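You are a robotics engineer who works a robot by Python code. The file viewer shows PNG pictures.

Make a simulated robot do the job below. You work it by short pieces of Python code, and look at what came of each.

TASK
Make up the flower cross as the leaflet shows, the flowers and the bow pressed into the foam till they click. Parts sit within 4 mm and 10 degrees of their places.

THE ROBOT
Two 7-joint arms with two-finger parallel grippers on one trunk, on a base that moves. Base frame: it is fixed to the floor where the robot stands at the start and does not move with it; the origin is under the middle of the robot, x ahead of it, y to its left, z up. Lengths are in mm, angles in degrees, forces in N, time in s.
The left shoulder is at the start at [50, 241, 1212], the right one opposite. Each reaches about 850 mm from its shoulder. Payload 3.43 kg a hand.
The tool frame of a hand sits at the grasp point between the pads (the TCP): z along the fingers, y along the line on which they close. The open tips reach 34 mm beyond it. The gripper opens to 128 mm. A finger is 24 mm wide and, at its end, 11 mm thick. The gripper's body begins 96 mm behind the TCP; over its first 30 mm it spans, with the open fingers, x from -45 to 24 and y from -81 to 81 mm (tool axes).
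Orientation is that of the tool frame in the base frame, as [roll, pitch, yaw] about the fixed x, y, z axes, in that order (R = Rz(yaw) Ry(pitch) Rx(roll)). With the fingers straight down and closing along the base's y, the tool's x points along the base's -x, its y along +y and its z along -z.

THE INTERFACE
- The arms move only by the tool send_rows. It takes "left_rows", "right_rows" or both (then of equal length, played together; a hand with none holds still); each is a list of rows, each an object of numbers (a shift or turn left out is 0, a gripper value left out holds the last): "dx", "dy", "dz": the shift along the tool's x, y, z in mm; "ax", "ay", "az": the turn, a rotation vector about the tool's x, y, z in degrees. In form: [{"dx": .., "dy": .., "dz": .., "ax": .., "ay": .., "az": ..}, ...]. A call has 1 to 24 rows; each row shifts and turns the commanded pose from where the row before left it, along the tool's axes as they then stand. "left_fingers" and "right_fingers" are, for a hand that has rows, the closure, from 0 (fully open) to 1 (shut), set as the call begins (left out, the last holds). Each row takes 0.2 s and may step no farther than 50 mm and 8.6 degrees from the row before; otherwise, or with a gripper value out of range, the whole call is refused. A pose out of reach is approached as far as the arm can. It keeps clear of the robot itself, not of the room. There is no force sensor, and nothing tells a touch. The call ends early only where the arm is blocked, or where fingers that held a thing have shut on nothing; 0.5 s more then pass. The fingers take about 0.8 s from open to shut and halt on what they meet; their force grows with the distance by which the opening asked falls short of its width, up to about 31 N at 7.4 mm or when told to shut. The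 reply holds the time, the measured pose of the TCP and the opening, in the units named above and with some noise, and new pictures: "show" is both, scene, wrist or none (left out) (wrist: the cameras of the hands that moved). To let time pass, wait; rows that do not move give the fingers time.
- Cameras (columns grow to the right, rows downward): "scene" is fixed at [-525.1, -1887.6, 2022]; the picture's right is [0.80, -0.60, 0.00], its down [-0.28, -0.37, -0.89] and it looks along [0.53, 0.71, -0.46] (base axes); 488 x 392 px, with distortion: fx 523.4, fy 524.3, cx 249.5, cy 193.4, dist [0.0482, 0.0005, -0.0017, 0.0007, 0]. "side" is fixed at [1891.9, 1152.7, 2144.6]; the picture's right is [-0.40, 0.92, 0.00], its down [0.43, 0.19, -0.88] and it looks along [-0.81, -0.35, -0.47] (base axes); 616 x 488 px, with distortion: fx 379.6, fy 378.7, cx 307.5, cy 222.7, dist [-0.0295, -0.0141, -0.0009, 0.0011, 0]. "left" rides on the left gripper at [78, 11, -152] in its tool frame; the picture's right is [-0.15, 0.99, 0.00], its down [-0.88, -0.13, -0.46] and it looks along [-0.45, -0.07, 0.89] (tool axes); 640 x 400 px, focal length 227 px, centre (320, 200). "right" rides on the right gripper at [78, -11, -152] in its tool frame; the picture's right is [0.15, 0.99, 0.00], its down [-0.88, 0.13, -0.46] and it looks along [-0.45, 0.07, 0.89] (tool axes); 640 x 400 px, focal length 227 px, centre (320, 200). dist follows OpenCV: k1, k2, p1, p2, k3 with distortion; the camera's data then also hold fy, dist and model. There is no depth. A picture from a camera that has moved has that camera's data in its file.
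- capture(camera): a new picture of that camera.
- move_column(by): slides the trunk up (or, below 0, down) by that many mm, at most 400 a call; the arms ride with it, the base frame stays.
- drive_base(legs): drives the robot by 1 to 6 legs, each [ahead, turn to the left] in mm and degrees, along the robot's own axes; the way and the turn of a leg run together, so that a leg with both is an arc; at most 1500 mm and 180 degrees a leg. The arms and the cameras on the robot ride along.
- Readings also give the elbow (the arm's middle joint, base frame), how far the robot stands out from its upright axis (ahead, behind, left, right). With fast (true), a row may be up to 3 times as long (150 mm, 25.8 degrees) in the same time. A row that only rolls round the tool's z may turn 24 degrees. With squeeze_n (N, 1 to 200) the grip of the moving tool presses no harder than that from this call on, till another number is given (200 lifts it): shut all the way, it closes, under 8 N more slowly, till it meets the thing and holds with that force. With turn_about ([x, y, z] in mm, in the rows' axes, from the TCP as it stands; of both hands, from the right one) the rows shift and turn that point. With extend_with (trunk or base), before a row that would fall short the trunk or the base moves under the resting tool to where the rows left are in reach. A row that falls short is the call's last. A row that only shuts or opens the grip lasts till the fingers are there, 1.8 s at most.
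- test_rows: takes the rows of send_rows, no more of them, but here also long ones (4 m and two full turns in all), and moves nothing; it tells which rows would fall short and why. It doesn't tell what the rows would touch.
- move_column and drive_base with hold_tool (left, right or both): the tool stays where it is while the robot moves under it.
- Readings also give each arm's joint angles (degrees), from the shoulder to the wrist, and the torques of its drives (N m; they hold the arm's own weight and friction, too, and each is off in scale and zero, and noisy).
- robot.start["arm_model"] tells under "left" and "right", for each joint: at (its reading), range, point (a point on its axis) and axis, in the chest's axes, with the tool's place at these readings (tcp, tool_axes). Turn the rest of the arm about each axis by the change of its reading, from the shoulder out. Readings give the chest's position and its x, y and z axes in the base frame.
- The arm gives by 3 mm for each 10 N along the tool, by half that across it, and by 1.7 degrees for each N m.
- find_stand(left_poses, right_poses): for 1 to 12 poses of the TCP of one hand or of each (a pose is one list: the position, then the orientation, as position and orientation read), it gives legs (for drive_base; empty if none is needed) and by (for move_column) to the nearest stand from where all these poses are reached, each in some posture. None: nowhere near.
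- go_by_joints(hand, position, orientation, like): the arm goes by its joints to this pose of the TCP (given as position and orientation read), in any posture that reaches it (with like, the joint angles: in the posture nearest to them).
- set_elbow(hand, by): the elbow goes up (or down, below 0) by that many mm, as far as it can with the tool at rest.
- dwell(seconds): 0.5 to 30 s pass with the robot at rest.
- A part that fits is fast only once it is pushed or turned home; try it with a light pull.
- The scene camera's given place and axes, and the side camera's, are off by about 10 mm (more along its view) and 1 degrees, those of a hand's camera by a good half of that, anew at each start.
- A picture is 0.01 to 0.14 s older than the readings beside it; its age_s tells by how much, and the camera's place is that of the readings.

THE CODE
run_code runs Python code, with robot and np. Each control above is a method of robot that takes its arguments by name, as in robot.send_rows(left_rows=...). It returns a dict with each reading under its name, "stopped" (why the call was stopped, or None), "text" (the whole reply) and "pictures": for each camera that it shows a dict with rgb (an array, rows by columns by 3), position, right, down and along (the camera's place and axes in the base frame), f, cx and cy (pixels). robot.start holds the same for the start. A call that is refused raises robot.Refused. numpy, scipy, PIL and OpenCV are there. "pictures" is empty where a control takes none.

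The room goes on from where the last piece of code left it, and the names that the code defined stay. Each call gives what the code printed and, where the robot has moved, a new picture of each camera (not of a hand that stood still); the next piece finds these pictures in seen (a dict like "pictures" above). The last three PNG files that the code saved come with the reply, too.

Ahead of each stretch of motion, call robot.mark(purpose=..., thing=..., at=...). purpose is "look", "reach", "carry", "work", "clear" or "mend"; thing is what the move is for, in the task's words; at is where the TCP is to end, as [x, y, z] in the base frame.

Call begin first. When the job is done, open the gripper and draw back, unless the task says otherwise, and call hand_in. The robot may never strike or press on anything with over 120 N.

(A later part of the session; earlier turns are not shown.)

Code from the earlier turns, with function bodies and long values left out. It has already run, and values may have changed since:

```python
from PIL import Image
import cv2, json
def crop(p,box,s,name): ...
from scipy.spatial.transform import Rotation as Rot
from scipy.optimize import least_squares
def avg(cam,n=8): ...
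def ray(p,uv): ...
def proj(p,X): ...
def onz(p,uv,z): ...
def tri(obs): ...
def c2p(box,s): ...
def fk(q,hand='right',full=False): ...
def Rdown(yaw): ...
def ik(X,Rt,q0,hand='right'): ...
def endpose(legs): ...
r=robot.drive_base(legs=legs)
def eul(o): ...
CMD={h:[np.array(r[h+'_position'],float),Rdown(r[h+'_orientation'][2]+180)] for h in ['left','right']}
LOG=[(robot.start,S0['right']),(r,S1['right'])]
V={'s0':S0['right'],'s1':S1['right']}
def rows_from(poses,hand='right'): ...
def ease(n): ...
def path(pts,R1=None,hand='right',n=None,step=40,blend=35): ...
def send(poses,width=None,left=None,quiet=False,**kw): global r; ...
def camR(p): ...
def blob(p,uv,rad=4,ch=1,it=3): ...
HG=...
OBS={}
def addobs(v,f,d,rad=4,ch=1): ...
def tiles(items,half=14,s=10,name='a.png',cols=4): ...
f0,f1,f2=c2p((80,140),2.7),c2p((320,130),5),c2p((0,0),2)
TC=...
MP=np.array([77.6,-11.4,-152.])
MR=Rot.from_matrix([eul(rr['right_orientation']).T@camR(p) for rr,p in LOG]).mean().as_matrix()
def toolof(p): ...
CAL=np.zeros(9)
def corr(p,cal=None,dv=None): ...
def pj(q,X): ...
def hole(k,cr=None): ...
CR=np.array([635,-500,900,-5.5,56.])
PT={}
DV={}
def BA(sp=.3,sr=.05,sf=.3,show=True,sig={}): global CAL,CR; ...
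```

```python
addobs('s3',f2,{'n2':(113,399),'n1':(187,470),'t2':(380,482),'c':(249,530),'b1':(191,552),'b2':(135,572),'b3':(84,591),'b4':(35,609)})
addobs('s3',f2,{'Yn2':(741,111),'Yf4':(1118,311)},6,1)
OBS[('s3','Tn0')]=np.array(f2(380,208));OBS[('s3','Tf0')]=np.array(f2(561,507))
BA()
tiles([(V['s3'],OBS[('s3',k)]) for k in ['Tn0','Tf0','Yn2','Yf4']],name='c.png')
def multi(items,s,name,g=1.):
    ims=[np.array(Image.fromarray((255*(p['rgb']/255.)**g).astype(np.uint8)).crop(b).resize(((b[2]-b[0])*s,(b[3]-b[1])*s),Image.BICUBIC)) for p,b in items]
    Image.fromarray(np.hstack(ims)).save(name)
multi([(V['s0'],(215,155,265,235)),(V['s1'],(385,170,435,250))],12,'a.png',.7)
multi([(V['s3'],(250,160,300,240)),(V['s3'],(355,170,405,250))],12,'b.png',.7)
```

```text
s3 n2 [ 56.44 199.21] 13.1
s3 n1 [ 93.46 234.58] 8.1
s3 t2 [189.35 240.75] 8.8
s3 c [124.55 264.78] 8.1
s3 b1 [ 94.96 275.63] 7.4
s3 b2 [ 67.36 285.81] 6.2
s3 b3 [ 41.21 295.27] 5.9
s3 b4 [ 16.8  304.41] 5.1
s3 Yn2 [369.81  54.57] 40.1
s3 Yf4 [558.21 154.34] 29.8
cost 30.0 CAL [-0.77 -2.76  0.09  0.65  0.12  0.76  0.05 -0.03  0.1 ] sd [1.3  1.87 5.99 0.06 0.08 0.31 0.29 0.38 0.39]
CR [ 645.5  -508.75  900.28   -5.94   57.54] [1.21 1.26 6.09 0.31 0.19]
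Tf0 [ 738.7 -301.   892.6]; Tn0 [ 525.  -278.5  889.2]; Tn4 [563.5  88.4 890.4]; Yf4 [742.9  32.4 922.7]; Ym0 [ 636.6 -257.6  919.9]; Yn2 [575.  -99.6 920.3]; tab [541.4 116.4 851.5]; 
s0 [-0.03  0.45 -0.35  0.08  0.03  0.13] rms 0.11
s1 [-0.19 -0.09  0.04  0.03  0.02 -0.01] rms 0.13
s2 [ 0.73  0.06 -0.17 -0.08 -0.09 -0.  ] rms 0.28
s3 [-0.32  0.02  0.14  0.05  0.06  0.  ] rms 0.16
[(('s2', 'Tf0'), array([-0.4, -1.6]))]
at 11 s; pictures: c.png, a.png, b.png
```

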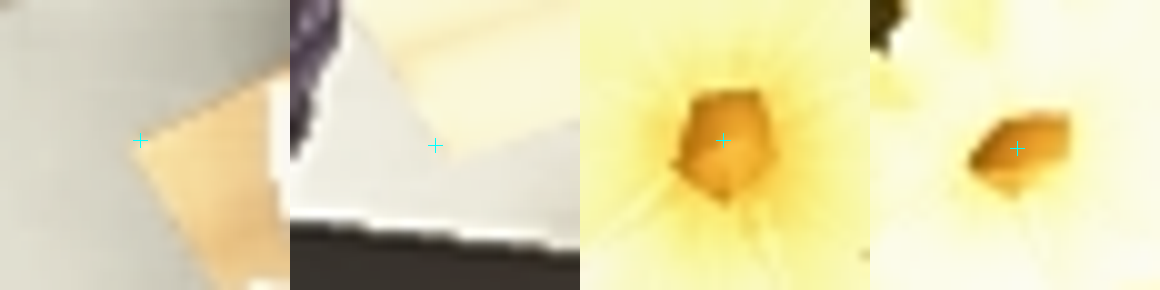

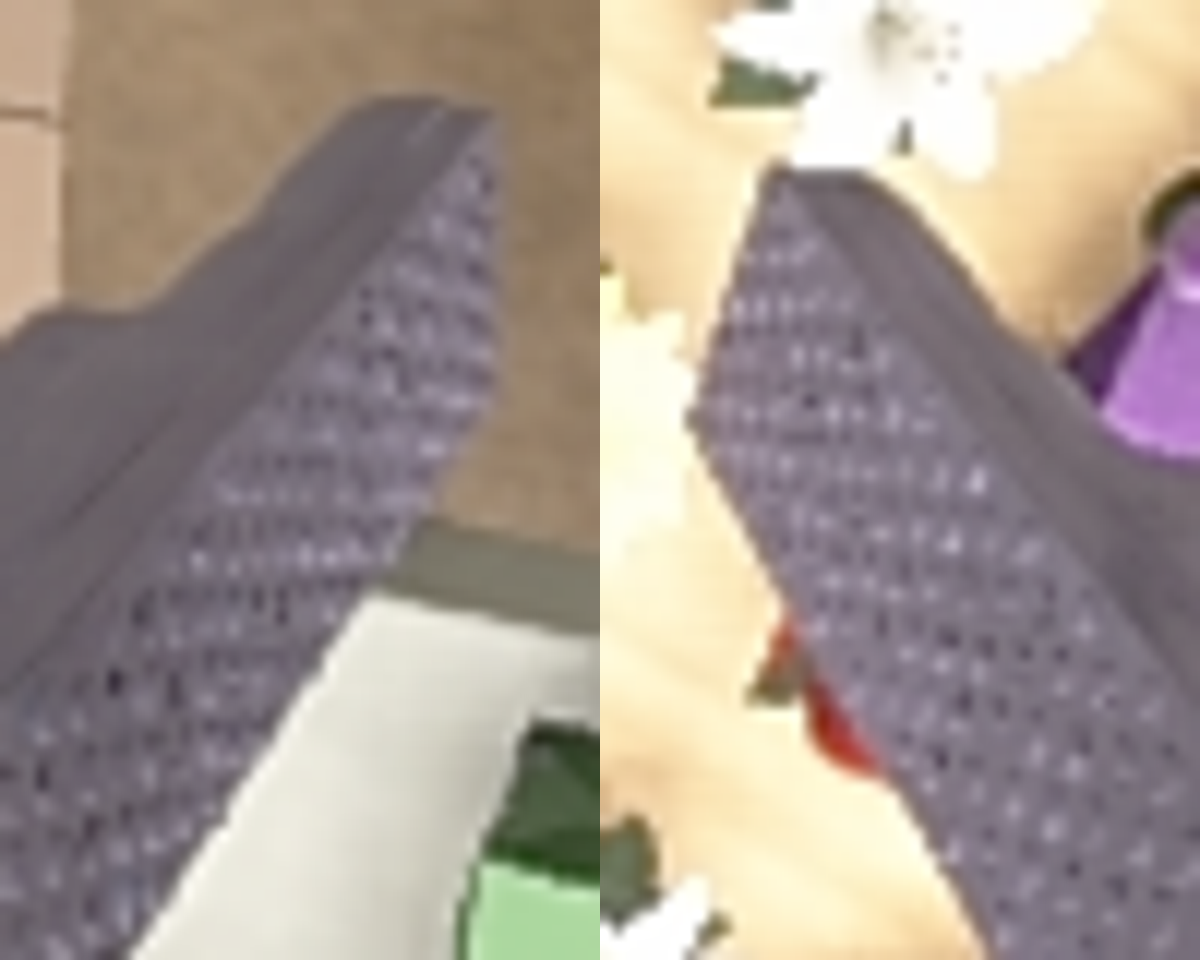

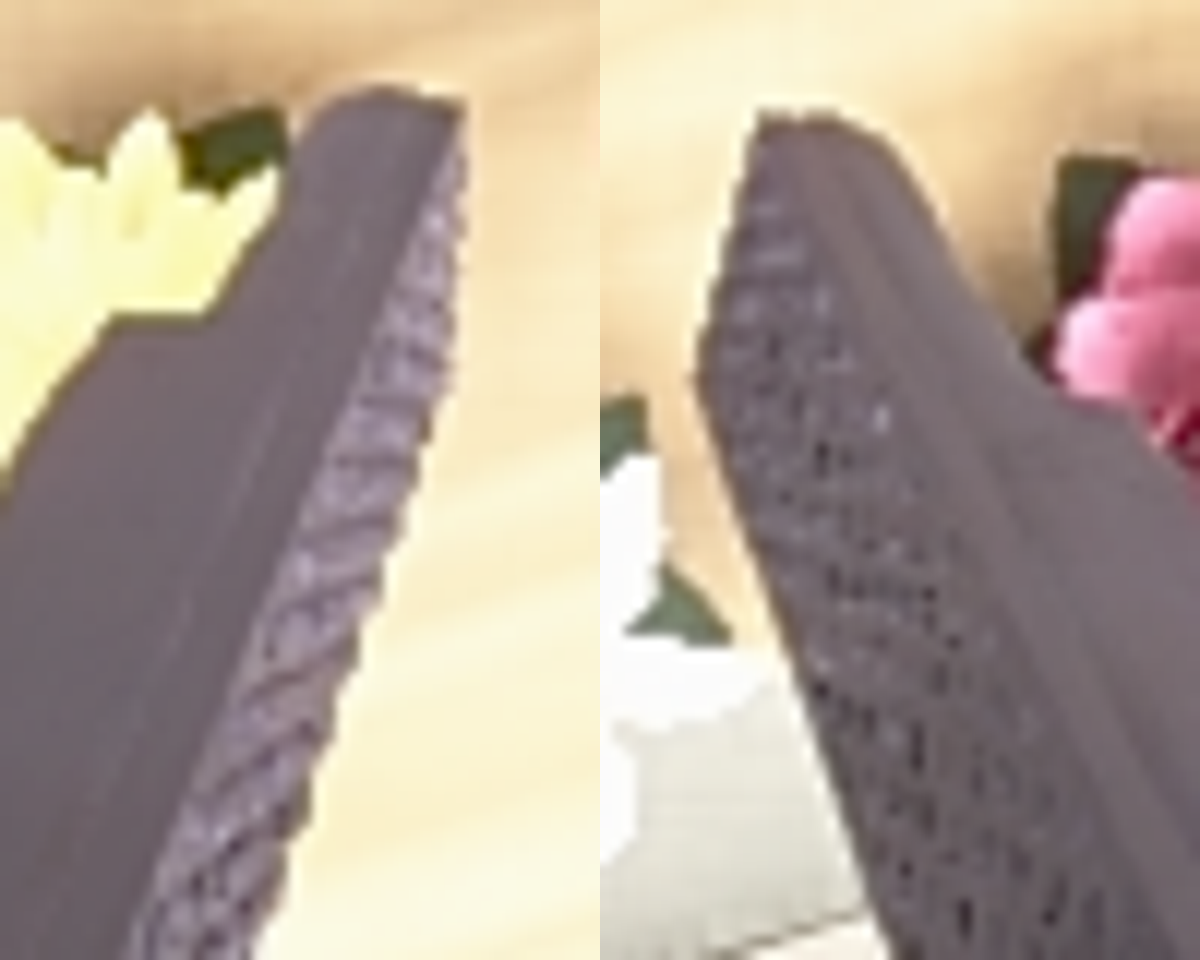

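```python
FT=[((1,-1,128),(256.2,163.0)),((-1,-1,128),(255.9,188.7)),((1,1,128),(398.25,182.8)),((-1,1,128),(391.8,204.5)),((1,-1,70.5),(288.5,167.8)),((-1,-1,70.5),(287.2,191.6)),((1,1,70.5),(367.6,178.8)),((-1,1,70.5),(362.2,200.5))]
def tcam(cal=None):
    cal=CAL if cal is None else cal;Rc=Rot.from_rotvec(np.radians(cal[3:6])).as_matrix()@MR
    return dict(position=MP+cal[:3],right=Rc[:,0],down=Rc[:,1],along=Rc[:,2],f=226.7+cal[6],cx=319.5+cal[7],cy=199.5+cal[8])
OBS[('s3','Tn0')]+=(-1.2,.5);OBS[('s3','Tf0')]+=(2.0,1.7);OBS[('s3','Yn2')]+=(.3,.4);OBS[('s3','Yf4')]+=(.5,.3)
for k in [('s1','Ym0'),('s1','Yn2'),('s2','Ym0'),('s2','Yn2'),('s2','Yf4')]:OBS[k]+=(.2,.35)
BA()
for k,u in FT:print(k,onz(tcam(),u,34).round(1))
def ortho(q,c,z,half=40,s=8,ang=0):
    g=(np.arange(2*half*s)+.5)/s-half;a=np.radians(ang);ex=np.array([np.cos(a),np.sin(a),0]);ey=np.array([-np.sin(a),np.cos(a),0])
    X=np.array([c[0],c[1],z])-g[:,None,None]*ex-g[None,:,None]*ey;uv=pj(q,X).astype(np.float32)
    return cv2.remap(q['rgb'],uv[...,0],uv[...,1],cv2.INTER_CUBIC)
def Q(v):return corr(V[v],dv=DV.get(v))
multi([(V['s3'],(290,130,360,200)),(V['s2'],(365,125,435,195))],9,'a.png',.6)
multi([(V['s3'],(510,35,600,185)),(V['s2'],(540,75,630,225))],7,'b.png',.8)
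```

```text
cost 26.3 CAL [-0.78 -2.83  0.16  0.65  0.11  0.74  0.04 -0.    0.01] sd [1.3  1.87 6.   0.06 0.08 0.31 0.29 0.38 0.39]
CR [ 645.68 -508.76  900.42   -5.92   57.53] [1.21 1.27 6.09 0.31 0.19]
Tf0 [ 741.7 -300.5  892.1]; Tn0 [ 525.1 -279.   890.9]; Tn4 [563.3  86.  892.5]; Yf4 [743.   32.3 923.2]; Ym0 [ 636.8 -257.5  921.2]; Yn2 [575.3 -99.9 921.3]; tab [541.4 113.9 853.7]; 
s0 [ 0.24  0.65 -0.47  0.12  0.01  0.02] rms 0.06
s1 [-0.19 -0.11  0.06  0.03  0.02 -0.01] rms 0.25
s2 [ 0.72  0.09 -0.14 -0.08 -0.09 -0.  ] rms 0.1
s3 [-0.33 -0.    0.1   0.05  0.07  0.01] rms 0.12
[(('s1', 'Tf0'), array([-0.3,  1.2]))]
(1, -1, 128) [ 10.4 -61.7  34. ]
(-1, -1, 128) [-13.8 -61.8  34. ]
(1, 1, 128) [ 9.2 63.  34. ]
(-1, 1, 128) [-12.6  63.3  34. ]
(1, -1, 70.5) [  9.9 -34.1  34. ]
(-1, -1, 70.5) [-12.8 -33.7  34. ]
(1, 1, 70.5) [ 9.2 35.4 34. ]
(-1, 1, 70.5) [-12.3  35.3  34. ]
at 11 s; pictures: a.png, b.png
```

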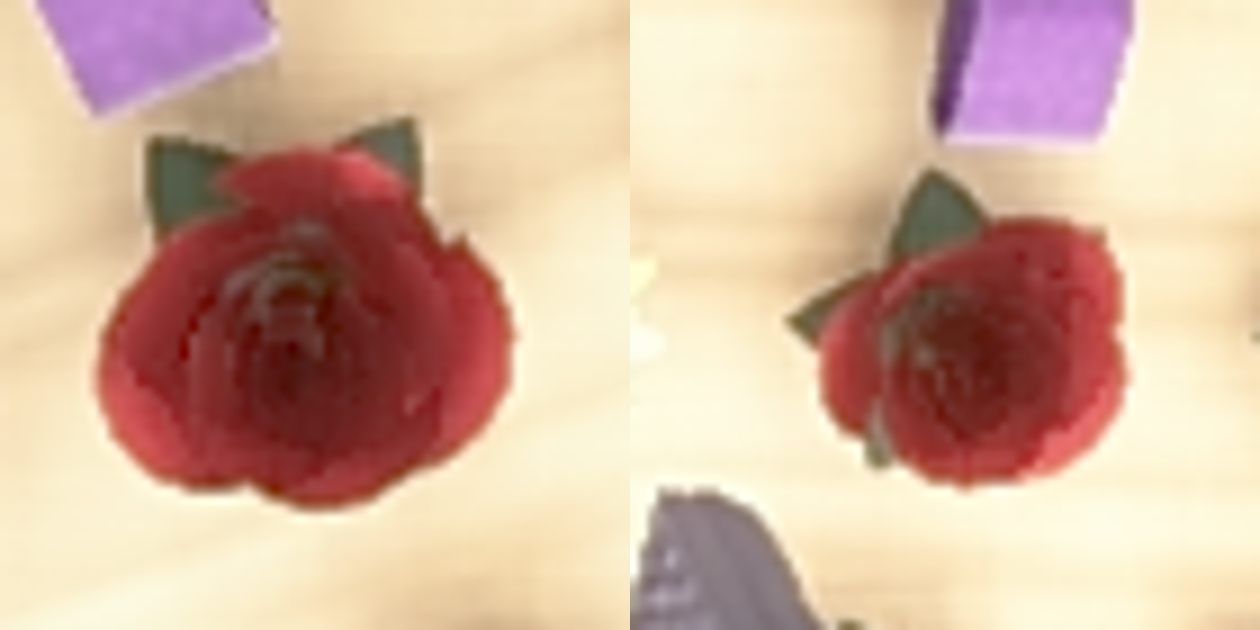

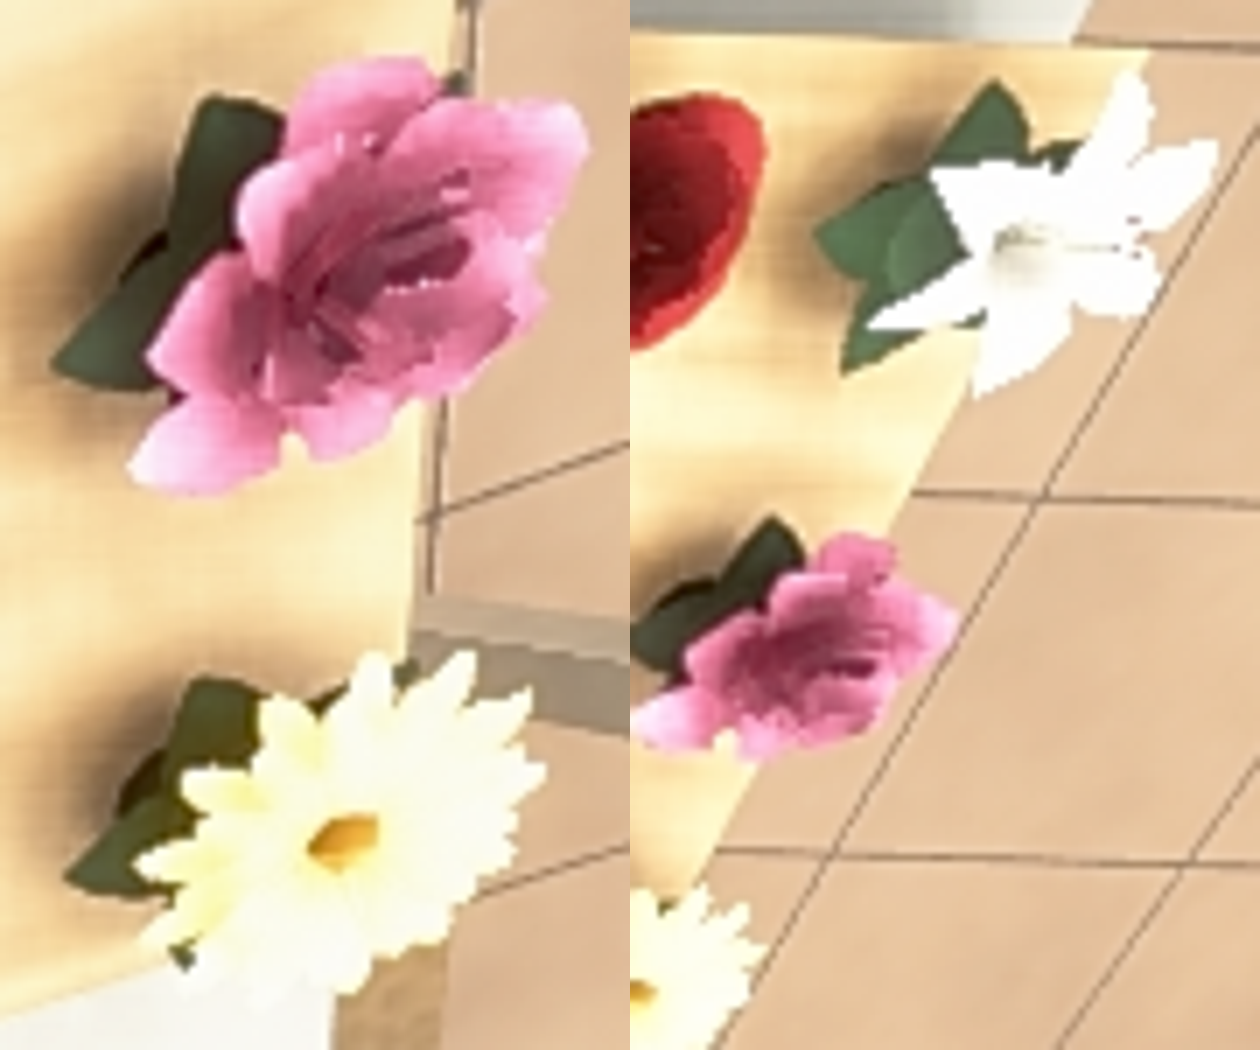

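```python
FG=np.array([0.,11.3,0.])
def BA(sp=.4,sr=.07,sf=.3,show=True,sig={}):
    global CAL,CR,FG
    vs=sorted({v for v,k in OBS});names=sorted({k for v,k in OBS if k not in HG and sum(kk==k for _,kk in OBS)>1})
    for k in names:
        if k not in PT:PT[k]=tri([(corr(V[v]),u) for (v,kk),u in OBS.items() if kk==k])[0]
    x0=np.r_[CAL,CR,np.ravel([PT[k] for k in names]),np.ravel([DV.get(v,np.zeros(6)) for v in vs]),FG];n=14+3*len(names)
    keys=[(v,k) for v,k in OBS if k in HG or k in names]
    T0=[toolof(V[v]) for v in vs];X0=np.array([t[0] for t in T0]);R0=np.array([t[1] for t in T0])
    allk=list(HG)+names;vi=np.array([vs.index(v) for v,k in keys]);ki=np.array([allk.index(k) for v,k in keys]);U=np.array([OBS[k] for k in keys])
    sg=np.array([.12 if k in HG else .2 if k[0]=='h' else sig.get(k[0],.4) for v,k in keys])[:,None]
    pw=np.array([np.array([sp]*3+[sr]*3)*(4 if v=='s0' else 1) for v in vs]);FK_=np.array([k for k,u in FT]);FU=np.array([u for k,u in FT])
    def f(x,raw=False):
        dv=x[n:-3].reshape(-1,6);Rt=Rot.from_rotvec(np.radians(dv[:,3:])).as_matrix()@R0;X=X0+dv[:,:3]
        W=np.vstack([[hole(k,x[9:14]) for k in HG],x[14:n].reshape(-1,3)]);tc=tcam(x[:9])
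        e=pj(tc,np.einsum('nji,nj->ni',Rt[vi],W[ki]-X[vi]))-U
        if raw:return e
        F=np.stack([x[-3]+FK_[:,0]*x[-2],FK_[:,1]*(FK_[:,2]/2+x[-1]),np.full(len(FT),34.)],1)
        return np.r_[np.ravel(e/sg),x[:9]/[5,5,6,.6,.6,.6,sf,.5,.5],np.ravel(dv/pw),np.ravel(pj(tc,F)-FU)/.5,x[-3]/1.5,x[-1]/.5]
    s=least_squares(f,x0,loss='soft_l1',f_scale=2);x=s.x;CAL=x[:9];CR=x[9:14];FG=x[-3:];sd_=np.sqrt(np.diag(np.linalg.inv(s.jac.T@s.jac)))
    for i,k in enumerate(names):PT[k]=x[14+3*i:17+3*i]
    for i,v in enumerate(vs):DV[v]=x[n+6*i:n+6*i+6]
    if show:
        print('cost',round(s.cost,1),'CAL',CAL.round(2),'sd',sd_[:9].round(2),'FG',FG.round(2));print('CR',CR.round(2),sd_[9:14].round(2))
        for k in names:print(k,PT[k].round(1),end='; ')
        e=f(x,True);print()
        for v in vs:print(v,DV[v].round(2),'rms',np.sqrt(np.mean([e[i]**2 for i,kk in enumerate(keys) if kk[0]==v])).round(2))
        print([(kk,e[i].round(1)) for i,kk in enumerate(keys) if abs(e[i]).max()>.7])
OBS[('s1','Tf0')]+=(-.3,1.)
BA()
def leaffit(obs,c0,show=True):
    # obs: (cam, uv); pentagon of leaf tips
    pts=np.array([onz(q,u,c0[2]) for q,u in obs]);an=np.degrees(np.arctan2(pts[:,1]-c0[1],pts[:,0]-c0[0]));idx=np.round((an-an[0])/72)
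    def f(x):return np.ravel([pj(q,[x[0]+x[3]*np.cos(np.radians(x[4]+72*i)),x[1]+x[3]*np.sin(np.radians(x[4]+72*i)),x[2]])-u for (q,u),i in zip(obs,idx)])
    s=least_squares(f,[*c0,25,an[0]]);print(s.x.round(1),idx,s.fun.round(1));return s.x
g3=c2p((290,130),9);g2=c2p((365-70,125),9)
leaffit([(Q('s3'),g3(147,137)),(Q('s3'),g3(415,117)),(Q('s3'),g3(467,235)),(Q('s2'),g2(785,322)),(Q('s2'),g2(931,167)),(Q('s2'),g2(1105,229)),(Q('s2'),g2(882,471))],[644,-182,PT['Tn0'][2]+10])
for v in ['s1','s2','s3']:print(Q(v)['X'])
```

```text
cost 24.3 CAL [ 0.79 -4.14 -4.    0.64  0.13  0.58 -0.02 -0.03  0.05] sd [1.21 0.47 1.43 0.07 0.09 0.14 0.29 0.38 0.4 ] FG [-1.58 11.49  0.  ]
CR [ 644.92 -510.23  903.29   -5.77   57.75] [0.99 0.71 1.66 0.14 0.19]
Tf0 [ 741.2 -301.   894.7]; Tn0 [ 523.2 -279.9  893.8]; Tn4 [560.6  85.9 895.9]; Yf4 [742.   34.4 925.2]; Ym0 [ 635.3 -258.   924. ]; Yn2 [573.2 -99.7 923.8]; tab [538.5 113.8 857. ]; 
s0 [-0.35 -0.18 -0.16  0.1   0.05 -0.02] rms 0.06
s1 [-0.3   0.02  0.2   0.03  0.03 -0.01] rms 0.14
s2 [ 0.78  0.09 -0.22 -0.09 -0.14  0.  ] rms 0.07
s3 [-0.27 -0.09  0.03  0.06  0.08  0.02] rms 0.1
[]
[ 641.4 -180.7  903.    24.5 -161.6] [ 0.  4.  3.  1. -0.  4.  2.] [ 1.3  0.1 -2.6 -2.5  3.1  6.9  1.9 -0.6 -1.5 -0.1 -2.  -2.3  1.7 -3.1]
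[ 576.71041529 -403.5717576  1133.75820806]
[ 616.7500607  -290.19352545 1071.95629501]
[ 646.5997273  -179.73745232  996.1587125 ]
at 11 s; pictures: none, as the robot has not moved
```

```python
def oview(qs,c,zs,half=36,s=5,name='a.png',g=.6,rs=(11,23)):
    rows=[]
    for q in qs:
        ims=[]
        for z in zs:
            im=(255*(ortho(q,c,z,half,s)/255.)**g).astype(np.uint8);m=half*s
            for rr in rs:cv2.circle(im,(m,m),int(rr*s),(0,200,255),1)
            cv2.drawMarker(im,(m,m),(0,255,255),cv2.MARKER_CROSS,14,1);ims.append(im)
        rows.append(np.hstack(ims))
    Image.fromarray(np.vstack(rows)).save(name)
oview([Q('s2'),Q('s3')],(643,-183),[903,922,930])
im=np.hstack([ortho(Q(v),(650,-108),924,200,2,-5.77)[150:650] for v in ['s2','s3']])
for o in (0,800):
  for i in (-1,0,1):
    for j in range(-2,3):cv2.circle(im,(o+400+int(j*75.4*2),250+int(i*77.3*2)),48,(0,200,255),1)
Image.fromarray(im).save('b.png')
```

```text
at 11 s; pictures: a.png, b.png
```

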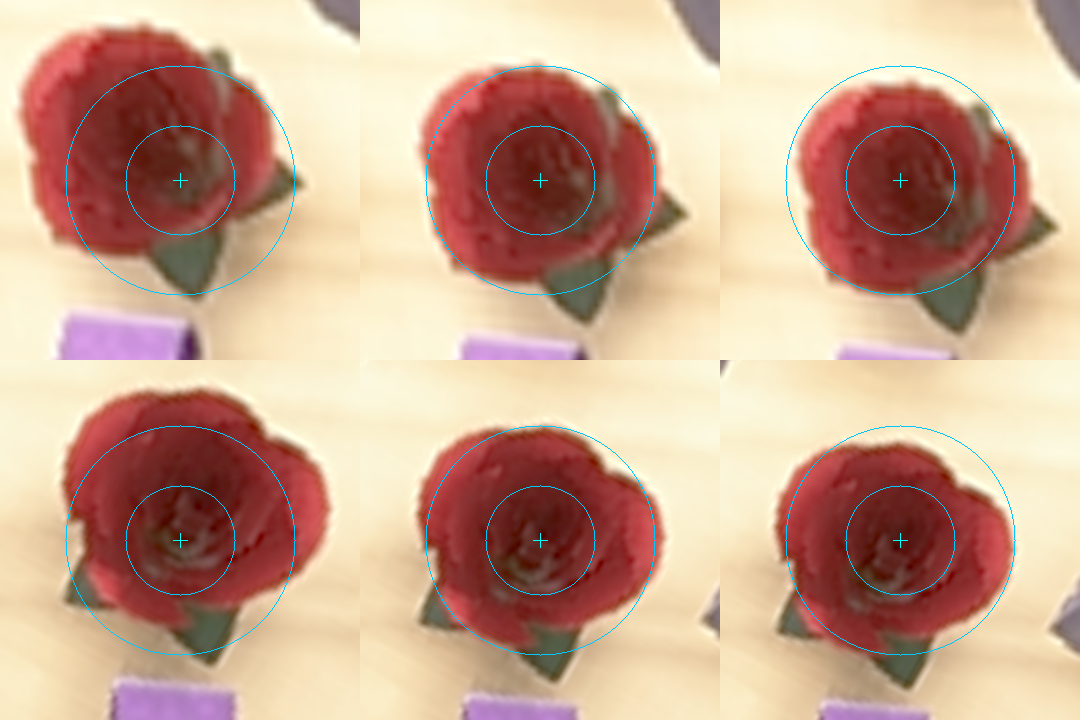

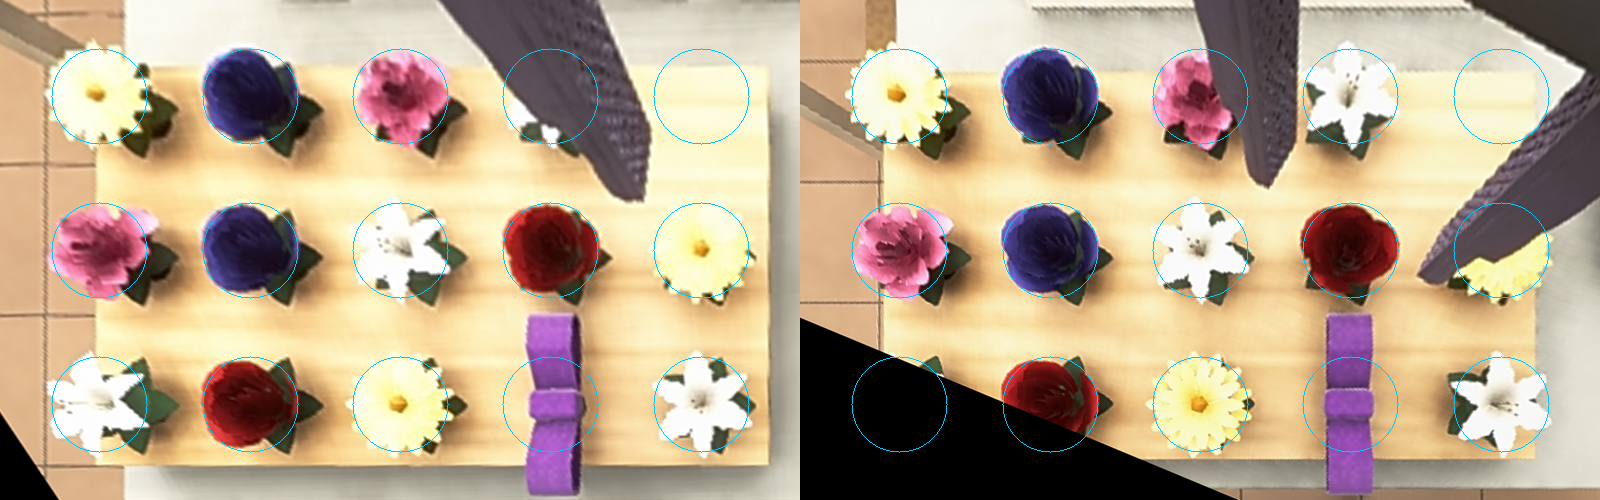

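```python
def here(p=None): return toolof(r['pictures']['right'] if p is None else p)
def off(): return here()[0]-CMD['right'][0]
GX=np.array([-1.5,0,0])
tgt=np.array([642.8,-183,894.5+6+34])-Rdown(-36)@GX
send(path([tgt-off()],n=5),width=62)
V['g1a']=avg('right',4)
print(here()[0],tgt,off())
oview([corr(V['g1a'])],(642.8,-183),[903,922,930],name='b.png')
crop(V['g1a'],(220,120,440,280),5,'a.png')
```

```text
t 12.2 cmd [ 637.7 -183.5  933.4] meas [639.6, -182.3, 934.3] [-179.9, 0.2, 144.2] w 62.5 q [-56. 144.  36. 111. -71.  53. -70.] tq [12.88, 1.95, 4.25, -1.04, -0.11, -0.22, -0.07] chest [161.0, -110.0, 1213.6]
[ 639.47757926 -183.00757799  934.61862623] [ 641.58647451 -182.11832212  934.5       ] [1.76269445 0.46468698 1.24617583]
at 12 s; pictures: scene, right, side, b.png, a.png
```

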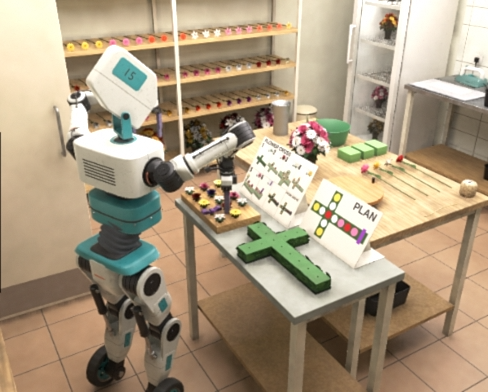

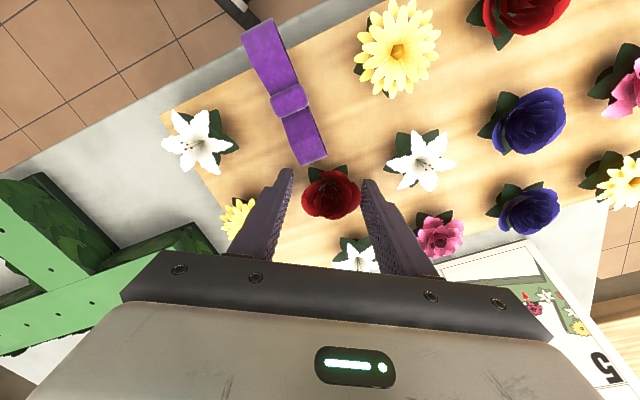

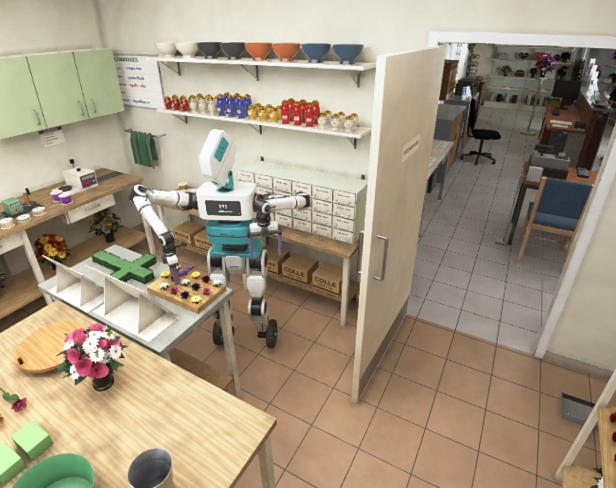

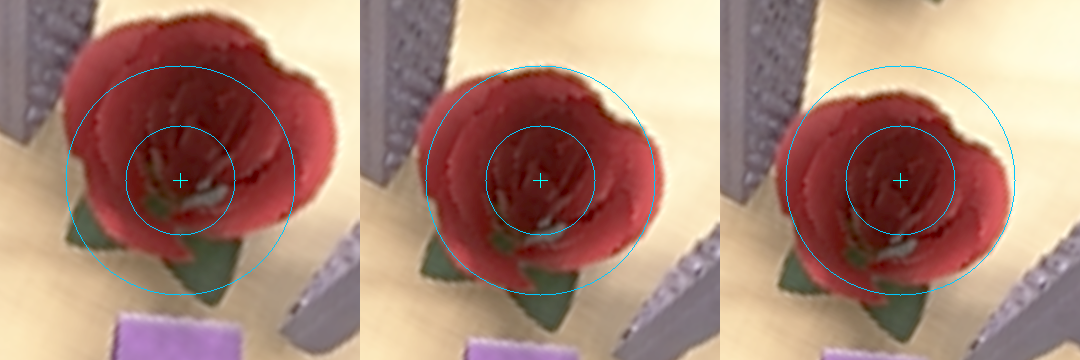

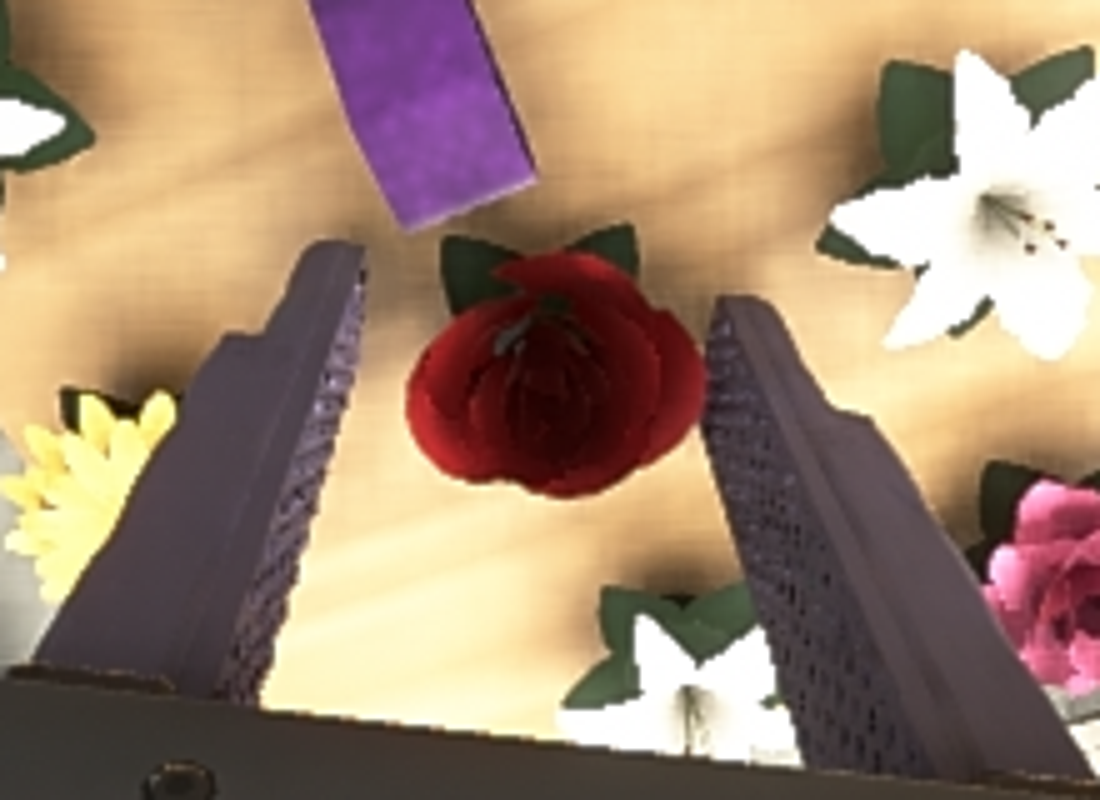

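```python
def disc(p,q,X,kind,search=4.):
    # find a round mark near X in a rectified view; gives its pixel
    s=6;half=12;X=np.array(X,float)
    uv=pj(q,X)
    if (X-q['position'])@q['along']<50 or not(8<uv[0]<632 and 8<uv[1]<392):return None
    g=(np.arange(2*half*s)+.5)/s-half;gx,gy=-g[:,None]+0*g[None,:],-g[None,:]+0*g[:,None]
    q2=dict(q,rgb=((p['rgb']/255.)**2.2).astype(np.float32));im=ortho(q2,X,X[2],half,s);a=im[...,1]
    sm=cv2.GaussianBlur(a,(0,0),s*1.2)+9*(np.hypot(gx,gy)>search);i=np.unravel_index(sm.argmin(),sm.shape);c=np.array([gx[i],gy[i]])
    R_=5. if kind!='Y' else 6.3
    for it in range(4):
        d=np.hypot(gx-c[0],gy-c[1]);ring=(d>R_+.5)&(d<R_+2.2);bg=np.median(a[ring]);col=np.median(im[ring],0)
        wt=(np.clip((bg-a)/bg-.15,0,.6) if kind!='Y' else np.clip((bg-a)/bg-.25,0,.2))*(d<R_)
        if wt.sum()<1:return None
        c=np.array([(wt*gx).sum(),(wt*gy).sum()])/wt.sum()
    if np.percentile(a[ring],2)<.62*bg:return None
    if kind=='F' and not(col[1]>1.4*col[0] and bg>.15):return None
    if kind in 'YT' and not(col[0]>.9*col[1] and bg>.2 and col[2]<col[1]):return None
    if wt.sum()/s/s<2.5:return None
    return pj(q,X+[c[0],c[1],0])
FILLED=set();GONE=set()
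def auto(v,search=4.):
    q=Q(v);got=[]
    for k in HG:
        if k in FILLED:continue
        u=disc(V[v],q,hole(k),'F',search)
        if u is not None and np.linalg.norm(hole(k)-q['position'])<560:OBS[(v,k)]=u;got.append(k)
    for k in PT:
        if k[0] in 'Yh' and k not in GONE:
            u=disc(V[v],q,PT[k],'Y' if k[0]=='Y' else 'T',search)
            if u is not None:OBS[(v,k)]=u;got.append(k)
    print(v,got)
for v in ['s1','s2','s3','g1a']:auto(v,6)
OBS[('g1a','Tn0')]=np.array([159.5,111.])
BA()
q=Q('g1a');print(q['X'],q['Rt'].T@(PT['Ym0']+[7.6,75.1,0]-q['X']))
tiles([(V[k[0]],u) for k,u in OBS.items() if k[0]=='g1a'])
```

```text
s1 ['t2', 't1', 'c', 'b1', 'b2', 'b3', 'b4', 'b5', 'n2', 'n1', 'Ym0', 'Yn2']
s2 ['t2', 't1', 'c', 'b1', 'b2', 'b3', 'n2', 'n1', 'f1', 'f2', 'Ym0', 'Yn2', 'Yf4']
s3 ['t2', 'c', 'b1', 'b2', 'n2', 'n1', 'Yn2', 'Yf4']
g1a ['c', 'b1', 'b2', 'n1', 'Yn2']
cost 43.3 CAL [ 0.7  -4.01 -4.13  0.65  0.2   0.56 -0.03  0.1   0.13] sd [1.08 0.46 1.42 0.06 0.08 0.13 0.29 0.38 0.39] FG [-1.39 11.48  0.  ]
CR [ 644.69 -510.46  902.86   -5.74   57.81] [0.93 0.65 1.54 0.13 0.16]
Tf0 [ 741.  -301.   894.1]; Tn0 [ 522.4 -279.6  892. ]; Tn4 [560.1  88.6 893.5]; Yf4 [741.5  34.9 924.2]; Ym0 [ 634.9 -258.1  922.5]; Yn2 [572.7 -99.6 922.7]; tab [537.9 116.6 854.4]; 
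g1a [ 0.28 -0.11  0.23  0.03  0.06 -0.02] rms 0.93
s0 [-0.81 -0.59  0.21  0.07  0.06  0.09] rms 0.14
s1 [-0.31  0.03  0.23  0.05  0.03 -0.01] rms 0.15
s2 [ 0.67  0.1  -0.29 -0.1  -0.16  0.  ] rms 0.12
s3 [-0.52  0.02 -0.18  0.02  0.03  0.02] rms 0.21
[(('s3', 'Tn0'), array([ 0.8, -0.4])), (('g1a', 'Tn0'), array([-0.3,  3.2]))]
[ 639.7584507  -183.12101724  934.84615281] [-2.16673738  1.73081041 12.31704369]
at 12 s; pictures: a.png
```

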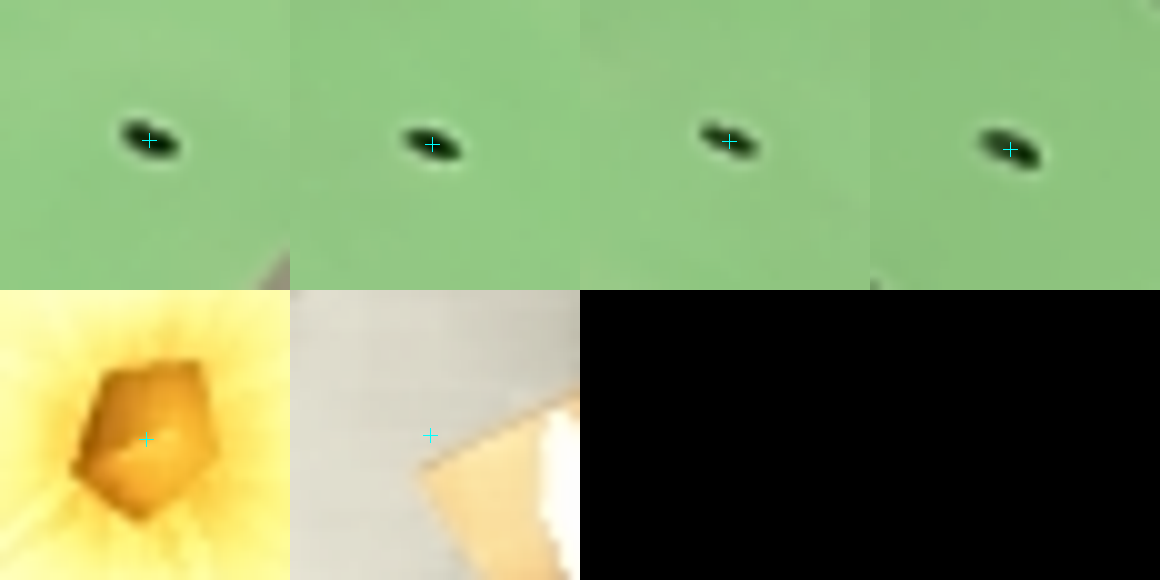

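```python
OBS[('g1a','Tn0')]+=(-1.5,3.9)
X,Rm=CMD['right']
x=X+Rm@np.array([-.5,1.6,0])
send([(x,Rm)]*4,width=0,squeeze_n=30)
V['g1b']=avg('right',4);print(here()[0],off())
crop(V['g1b'],(220,120,440,280),5,'a.png')
```

```text
t 13.3 cmd [ 639.1 -182.5  933.4] meas [641.1, -180.6, 934.1] [-179.9, 0.2, 144.2] w 48.1 q [-56. 144.  36. 110. -71.  53. -70.] tq [13.28, 2.17, 4.23, -1.29, -0.05, -0.15, -0.14] chest [161.0, -109.9, 1213.6]
[ 641.86039081 -181.02204407  935.25436654] [2.80054109 1.44968633 1.88191613]
at 13 s; pictures: scene, right, side, a.png
```

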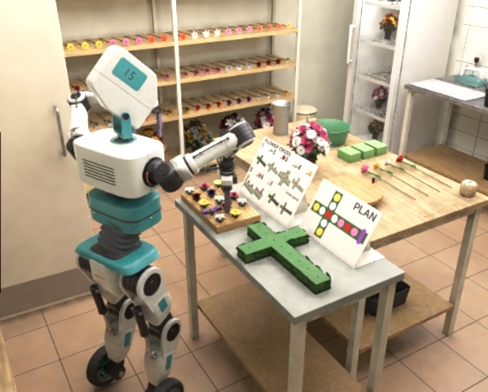

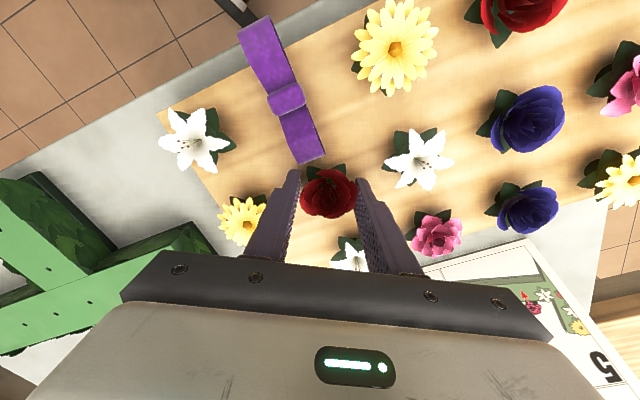

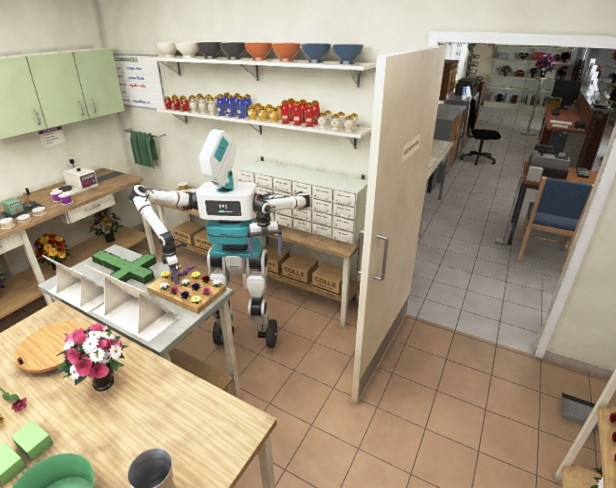

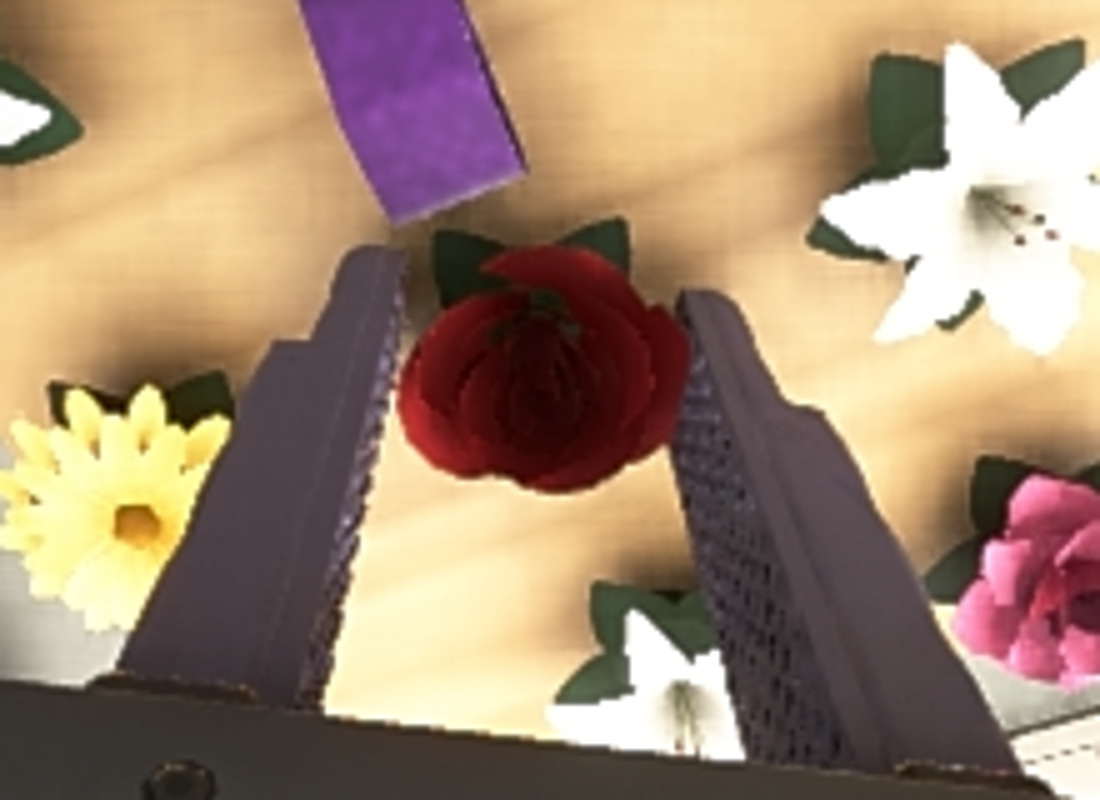

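```python
robot.mark(purpose='carry',thing='red flower',at=[644,-510,944])
X,Rm=CMD['right']
send(path([X+[0,0,80]],n=6))
V['g1c']=avg('right',4);print(here()[0],off())
crop(V['g1c'],(220,100,440,260),5,'a.png')
A1=avg('scene',6);B1=avg('side',6)
multi([(A1,(195,160,265,230)),(B1,(145,240,215,310))],9,'b.png')
```

```text
t 14.8 cmd [ 639.1 -182.5 1013.4] meas [641.1, -181.6, 1015.7] [-179.9, 0.2, 144.2] w 48.1 q [-46. 142.  40. 110. -62.  64. -75.] tq [11.78, 2.85, 4.63, -2.48, 0.06, -0.07, -0.18] chest [161.0, -109.9, 1213.6]
[ 641.20557973 -183.99569011 1015.33094589] [ 2.14573002 -1.52395971  1.95849549]
at 15 s; pictures: scene, right, side, a.png, b.png
```

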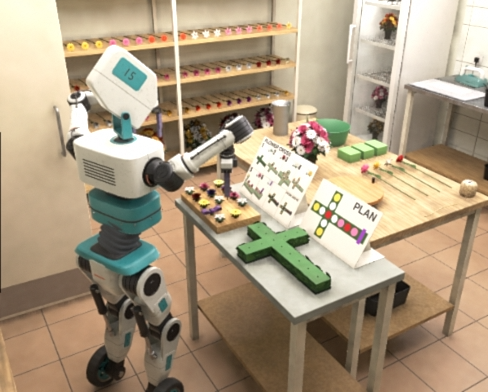

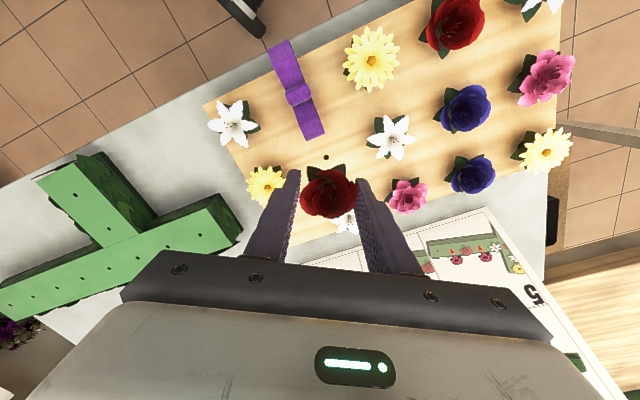

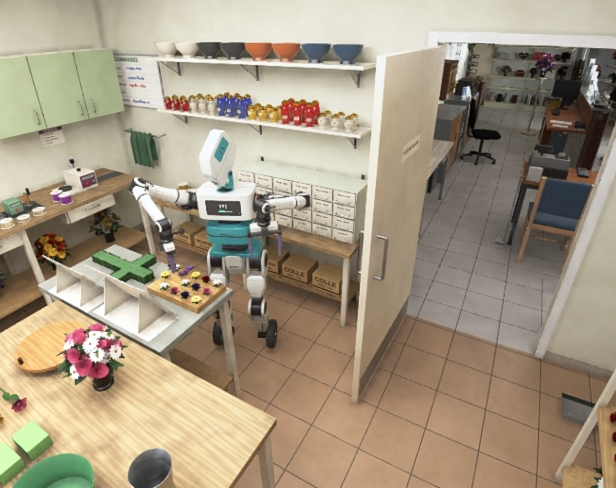

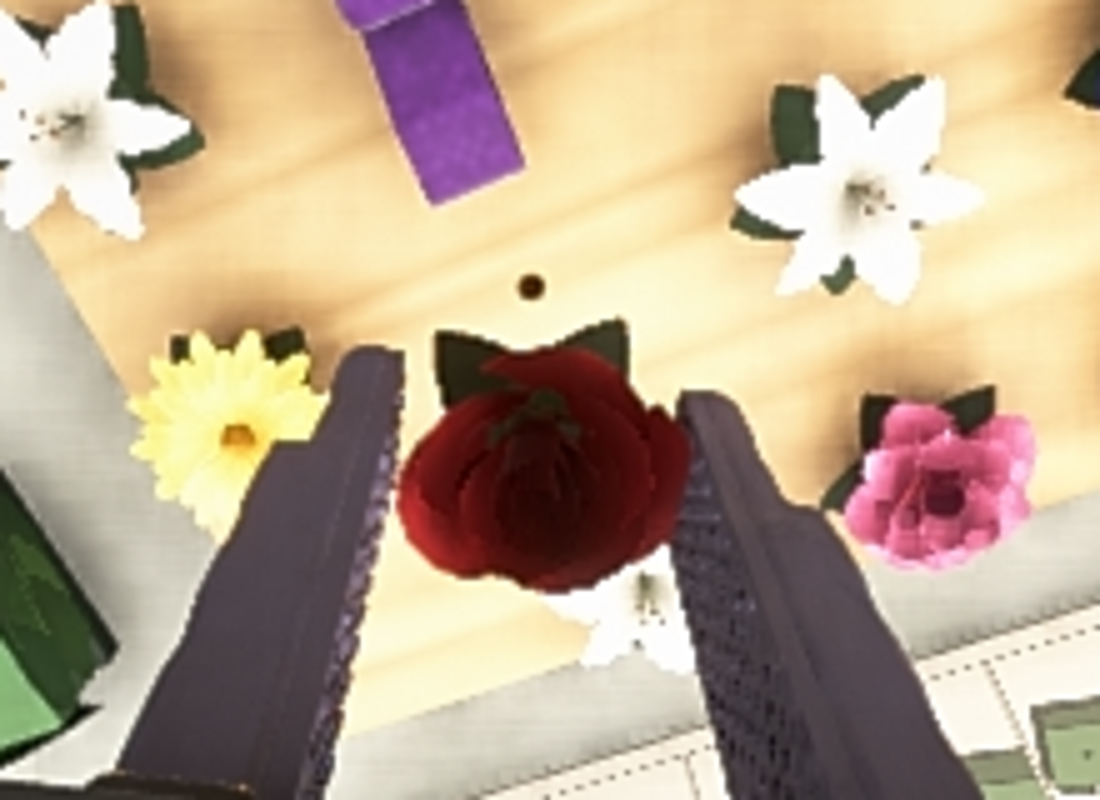

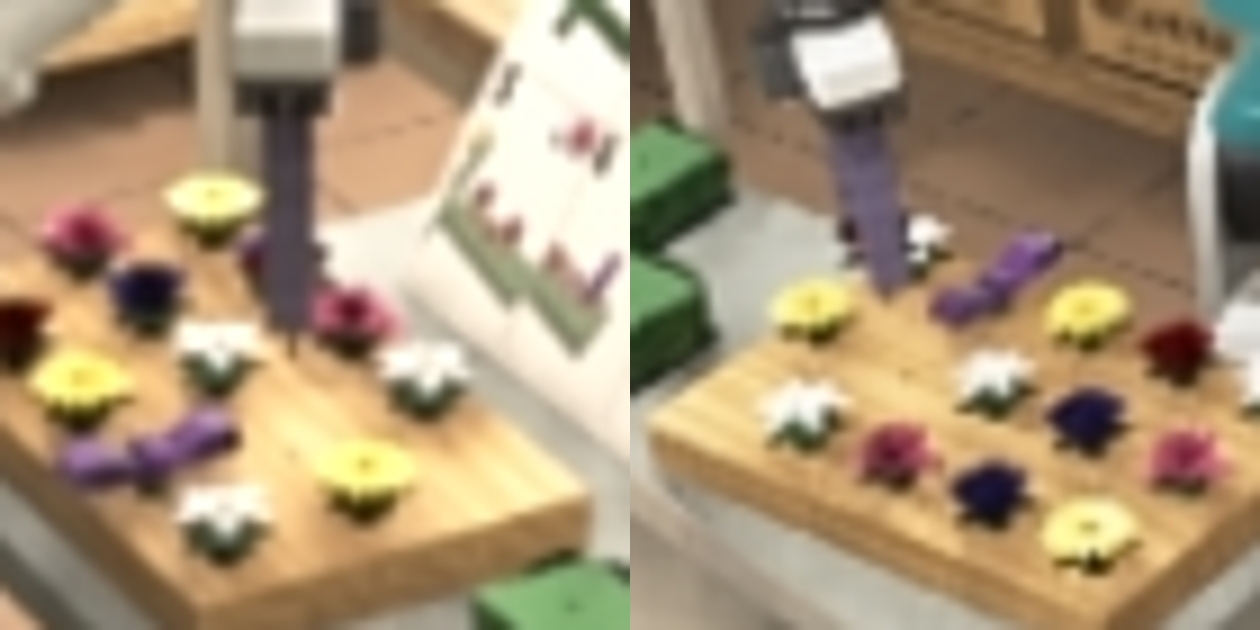

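```python
for v in ['g1b','g1c']:auto(v,6)
BA(sp=.7,sr=.08)
ZT=np.mean([PT[k][2] for k in ['Tf0','Tn0','Tn4']]);print(ZT)
q=Q('g1c');u=disc(V['g1c'],q,[642.6,-183,ZT],'T');h=onz(q,u,ZT);print(u,h)
qb=Q('g1b');print('stem in tool',qb['Rt'].T@(h-qb['X']))
for (rr,p),v in zip(LOG,['s0','s1','s2','s3','g1a','g1b','g1c']):
    q=Q(v);print(v,(q['X']-rr['right_position']).round(1),Rot.from_matrix(q['Rt']@eul(rr['right_orientation']).T).as_rotvec(degrees=True).round(2))
    x,_=fk(rr['right_joint angles']);x=np.array(rr['chest axes']).T@x+rr['chest position'];print('   fk',(q['X']-x).round(1))
print((proj(A1,[h,h+[0,0,80],h+[0,0,86]])+.5-[195,160])*9,(proj(A1,[PT['Ym0'],PT['Yn2']])+.5-[195,160])*9)
Lx=avg('left',4);crop(Lx,(0,0,200,200),5,'a.png')
oview([Q('g1c')],h,[ZT],half=10,s=20,name='b.png',rs=(2,3),g=1)
```

```text
g1b ['c', 'b1', 'b2', 'n1', 'Yn2']
g1c ['t2', 'c', 'b1', 'b2', 'n2', 'n1', 'Yn2', 'Yf4']
cost 31.4 CAL [ 1.01 -4.09 -4.33  0.63  0.24  0.57 -0.04  0.1   0.06] sd [1.23 0.47 1.43 0.06 0.07 0.15 0.29 0.38 0.39] FG [-1.06 11.49  0.04]
CR [ 644.21 -510.49  903.22   -5.76   57.82] [1.12 0.85 1.59 0.15 0.2 ]
Tf0 [ 740.6 -301.   894.5]; Tn0 [ 522.2 -279.9  893.7]; Tn4 [559.8  86.4 895.8]; Yf4 [742.   35.9 923.4]; Ym0 [ 634.5 -258.2  923.2]; Yn2 [572.2 -99.5 923.2]; tab [537.6 114.2 856.9]; 
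g1a [ 0.19 -0.07  0.5  -0.01  0.05 -0.03] rms 0.07
g1b [-0.4  -0.96 -0.24  0.06  0.08  0.02] rms 0.07
g1c [ 0.59  1.03 -0.74  0.06 -0.03  0.01] rms 0.08
s0 [-0.64 -0.35  0.17  0.11  0.01 -0.02] rms 0.05
s1 [-0.38  0.14  0.57  0.05  0.02 -0.01] rms 0.13
s2 [ 0.73  0.08 -0.16 -0.14 -0.17 -0.01] rms 0.08
s3 [-0.65 -0.17  0.04 -0.02  0.02  0.03] rms 0.11
[]
894.6505740461338
[325.75897489 156.97167249] [ 641.77619339 -182.77445604  894.65057405]
stem in tool [-0.64903125 -0.41405361 40.37013251]
s0 [ 0.5 -1.3  0.8] [ 0.16  0.05 -0.03]
   fk [ 1.3 -2.  -0.7]
s1 [ 1.3 -0.8  0.8] [-0.03 -0.08 -0.1 ]
   fk [ 0.6 -1.1 -0.6]
s2 [ 2.2 -2.   0.8] [-0.08 -0.17  0.08]
   fk [ 1.  -0.8 -0. ]
s3 [ 0.8 -0.9  0.5] [ 0.03  0.1  -0.14]
   fk [ 1.2 -0.2 -0.1]
g1a [ 0.1 -0.8  0.8] [ 0.07  0.12 -0.08]
   fk [ 0.5 -0.6 -0.3]
g1b [ 0.4 -1.4  0.9] [ 0.09  0.06 -0.07]
   fk [ 0.2 -1.3 -0.6]
g1c [ 0.7 -1.4 -1.1] [ 0.1   0.05 -0.1 ]
   fk [ 0.5 -1.  -1.1]
[[333.40611394 389.57276053]
 [330.80115792 246.4144915 ]
 [330.60204744 235.49050825]] [[409.14437993 402.12124604]
 [123.44512029 315.10223918]]
at 15 s; pictures: a.png, b.png
```

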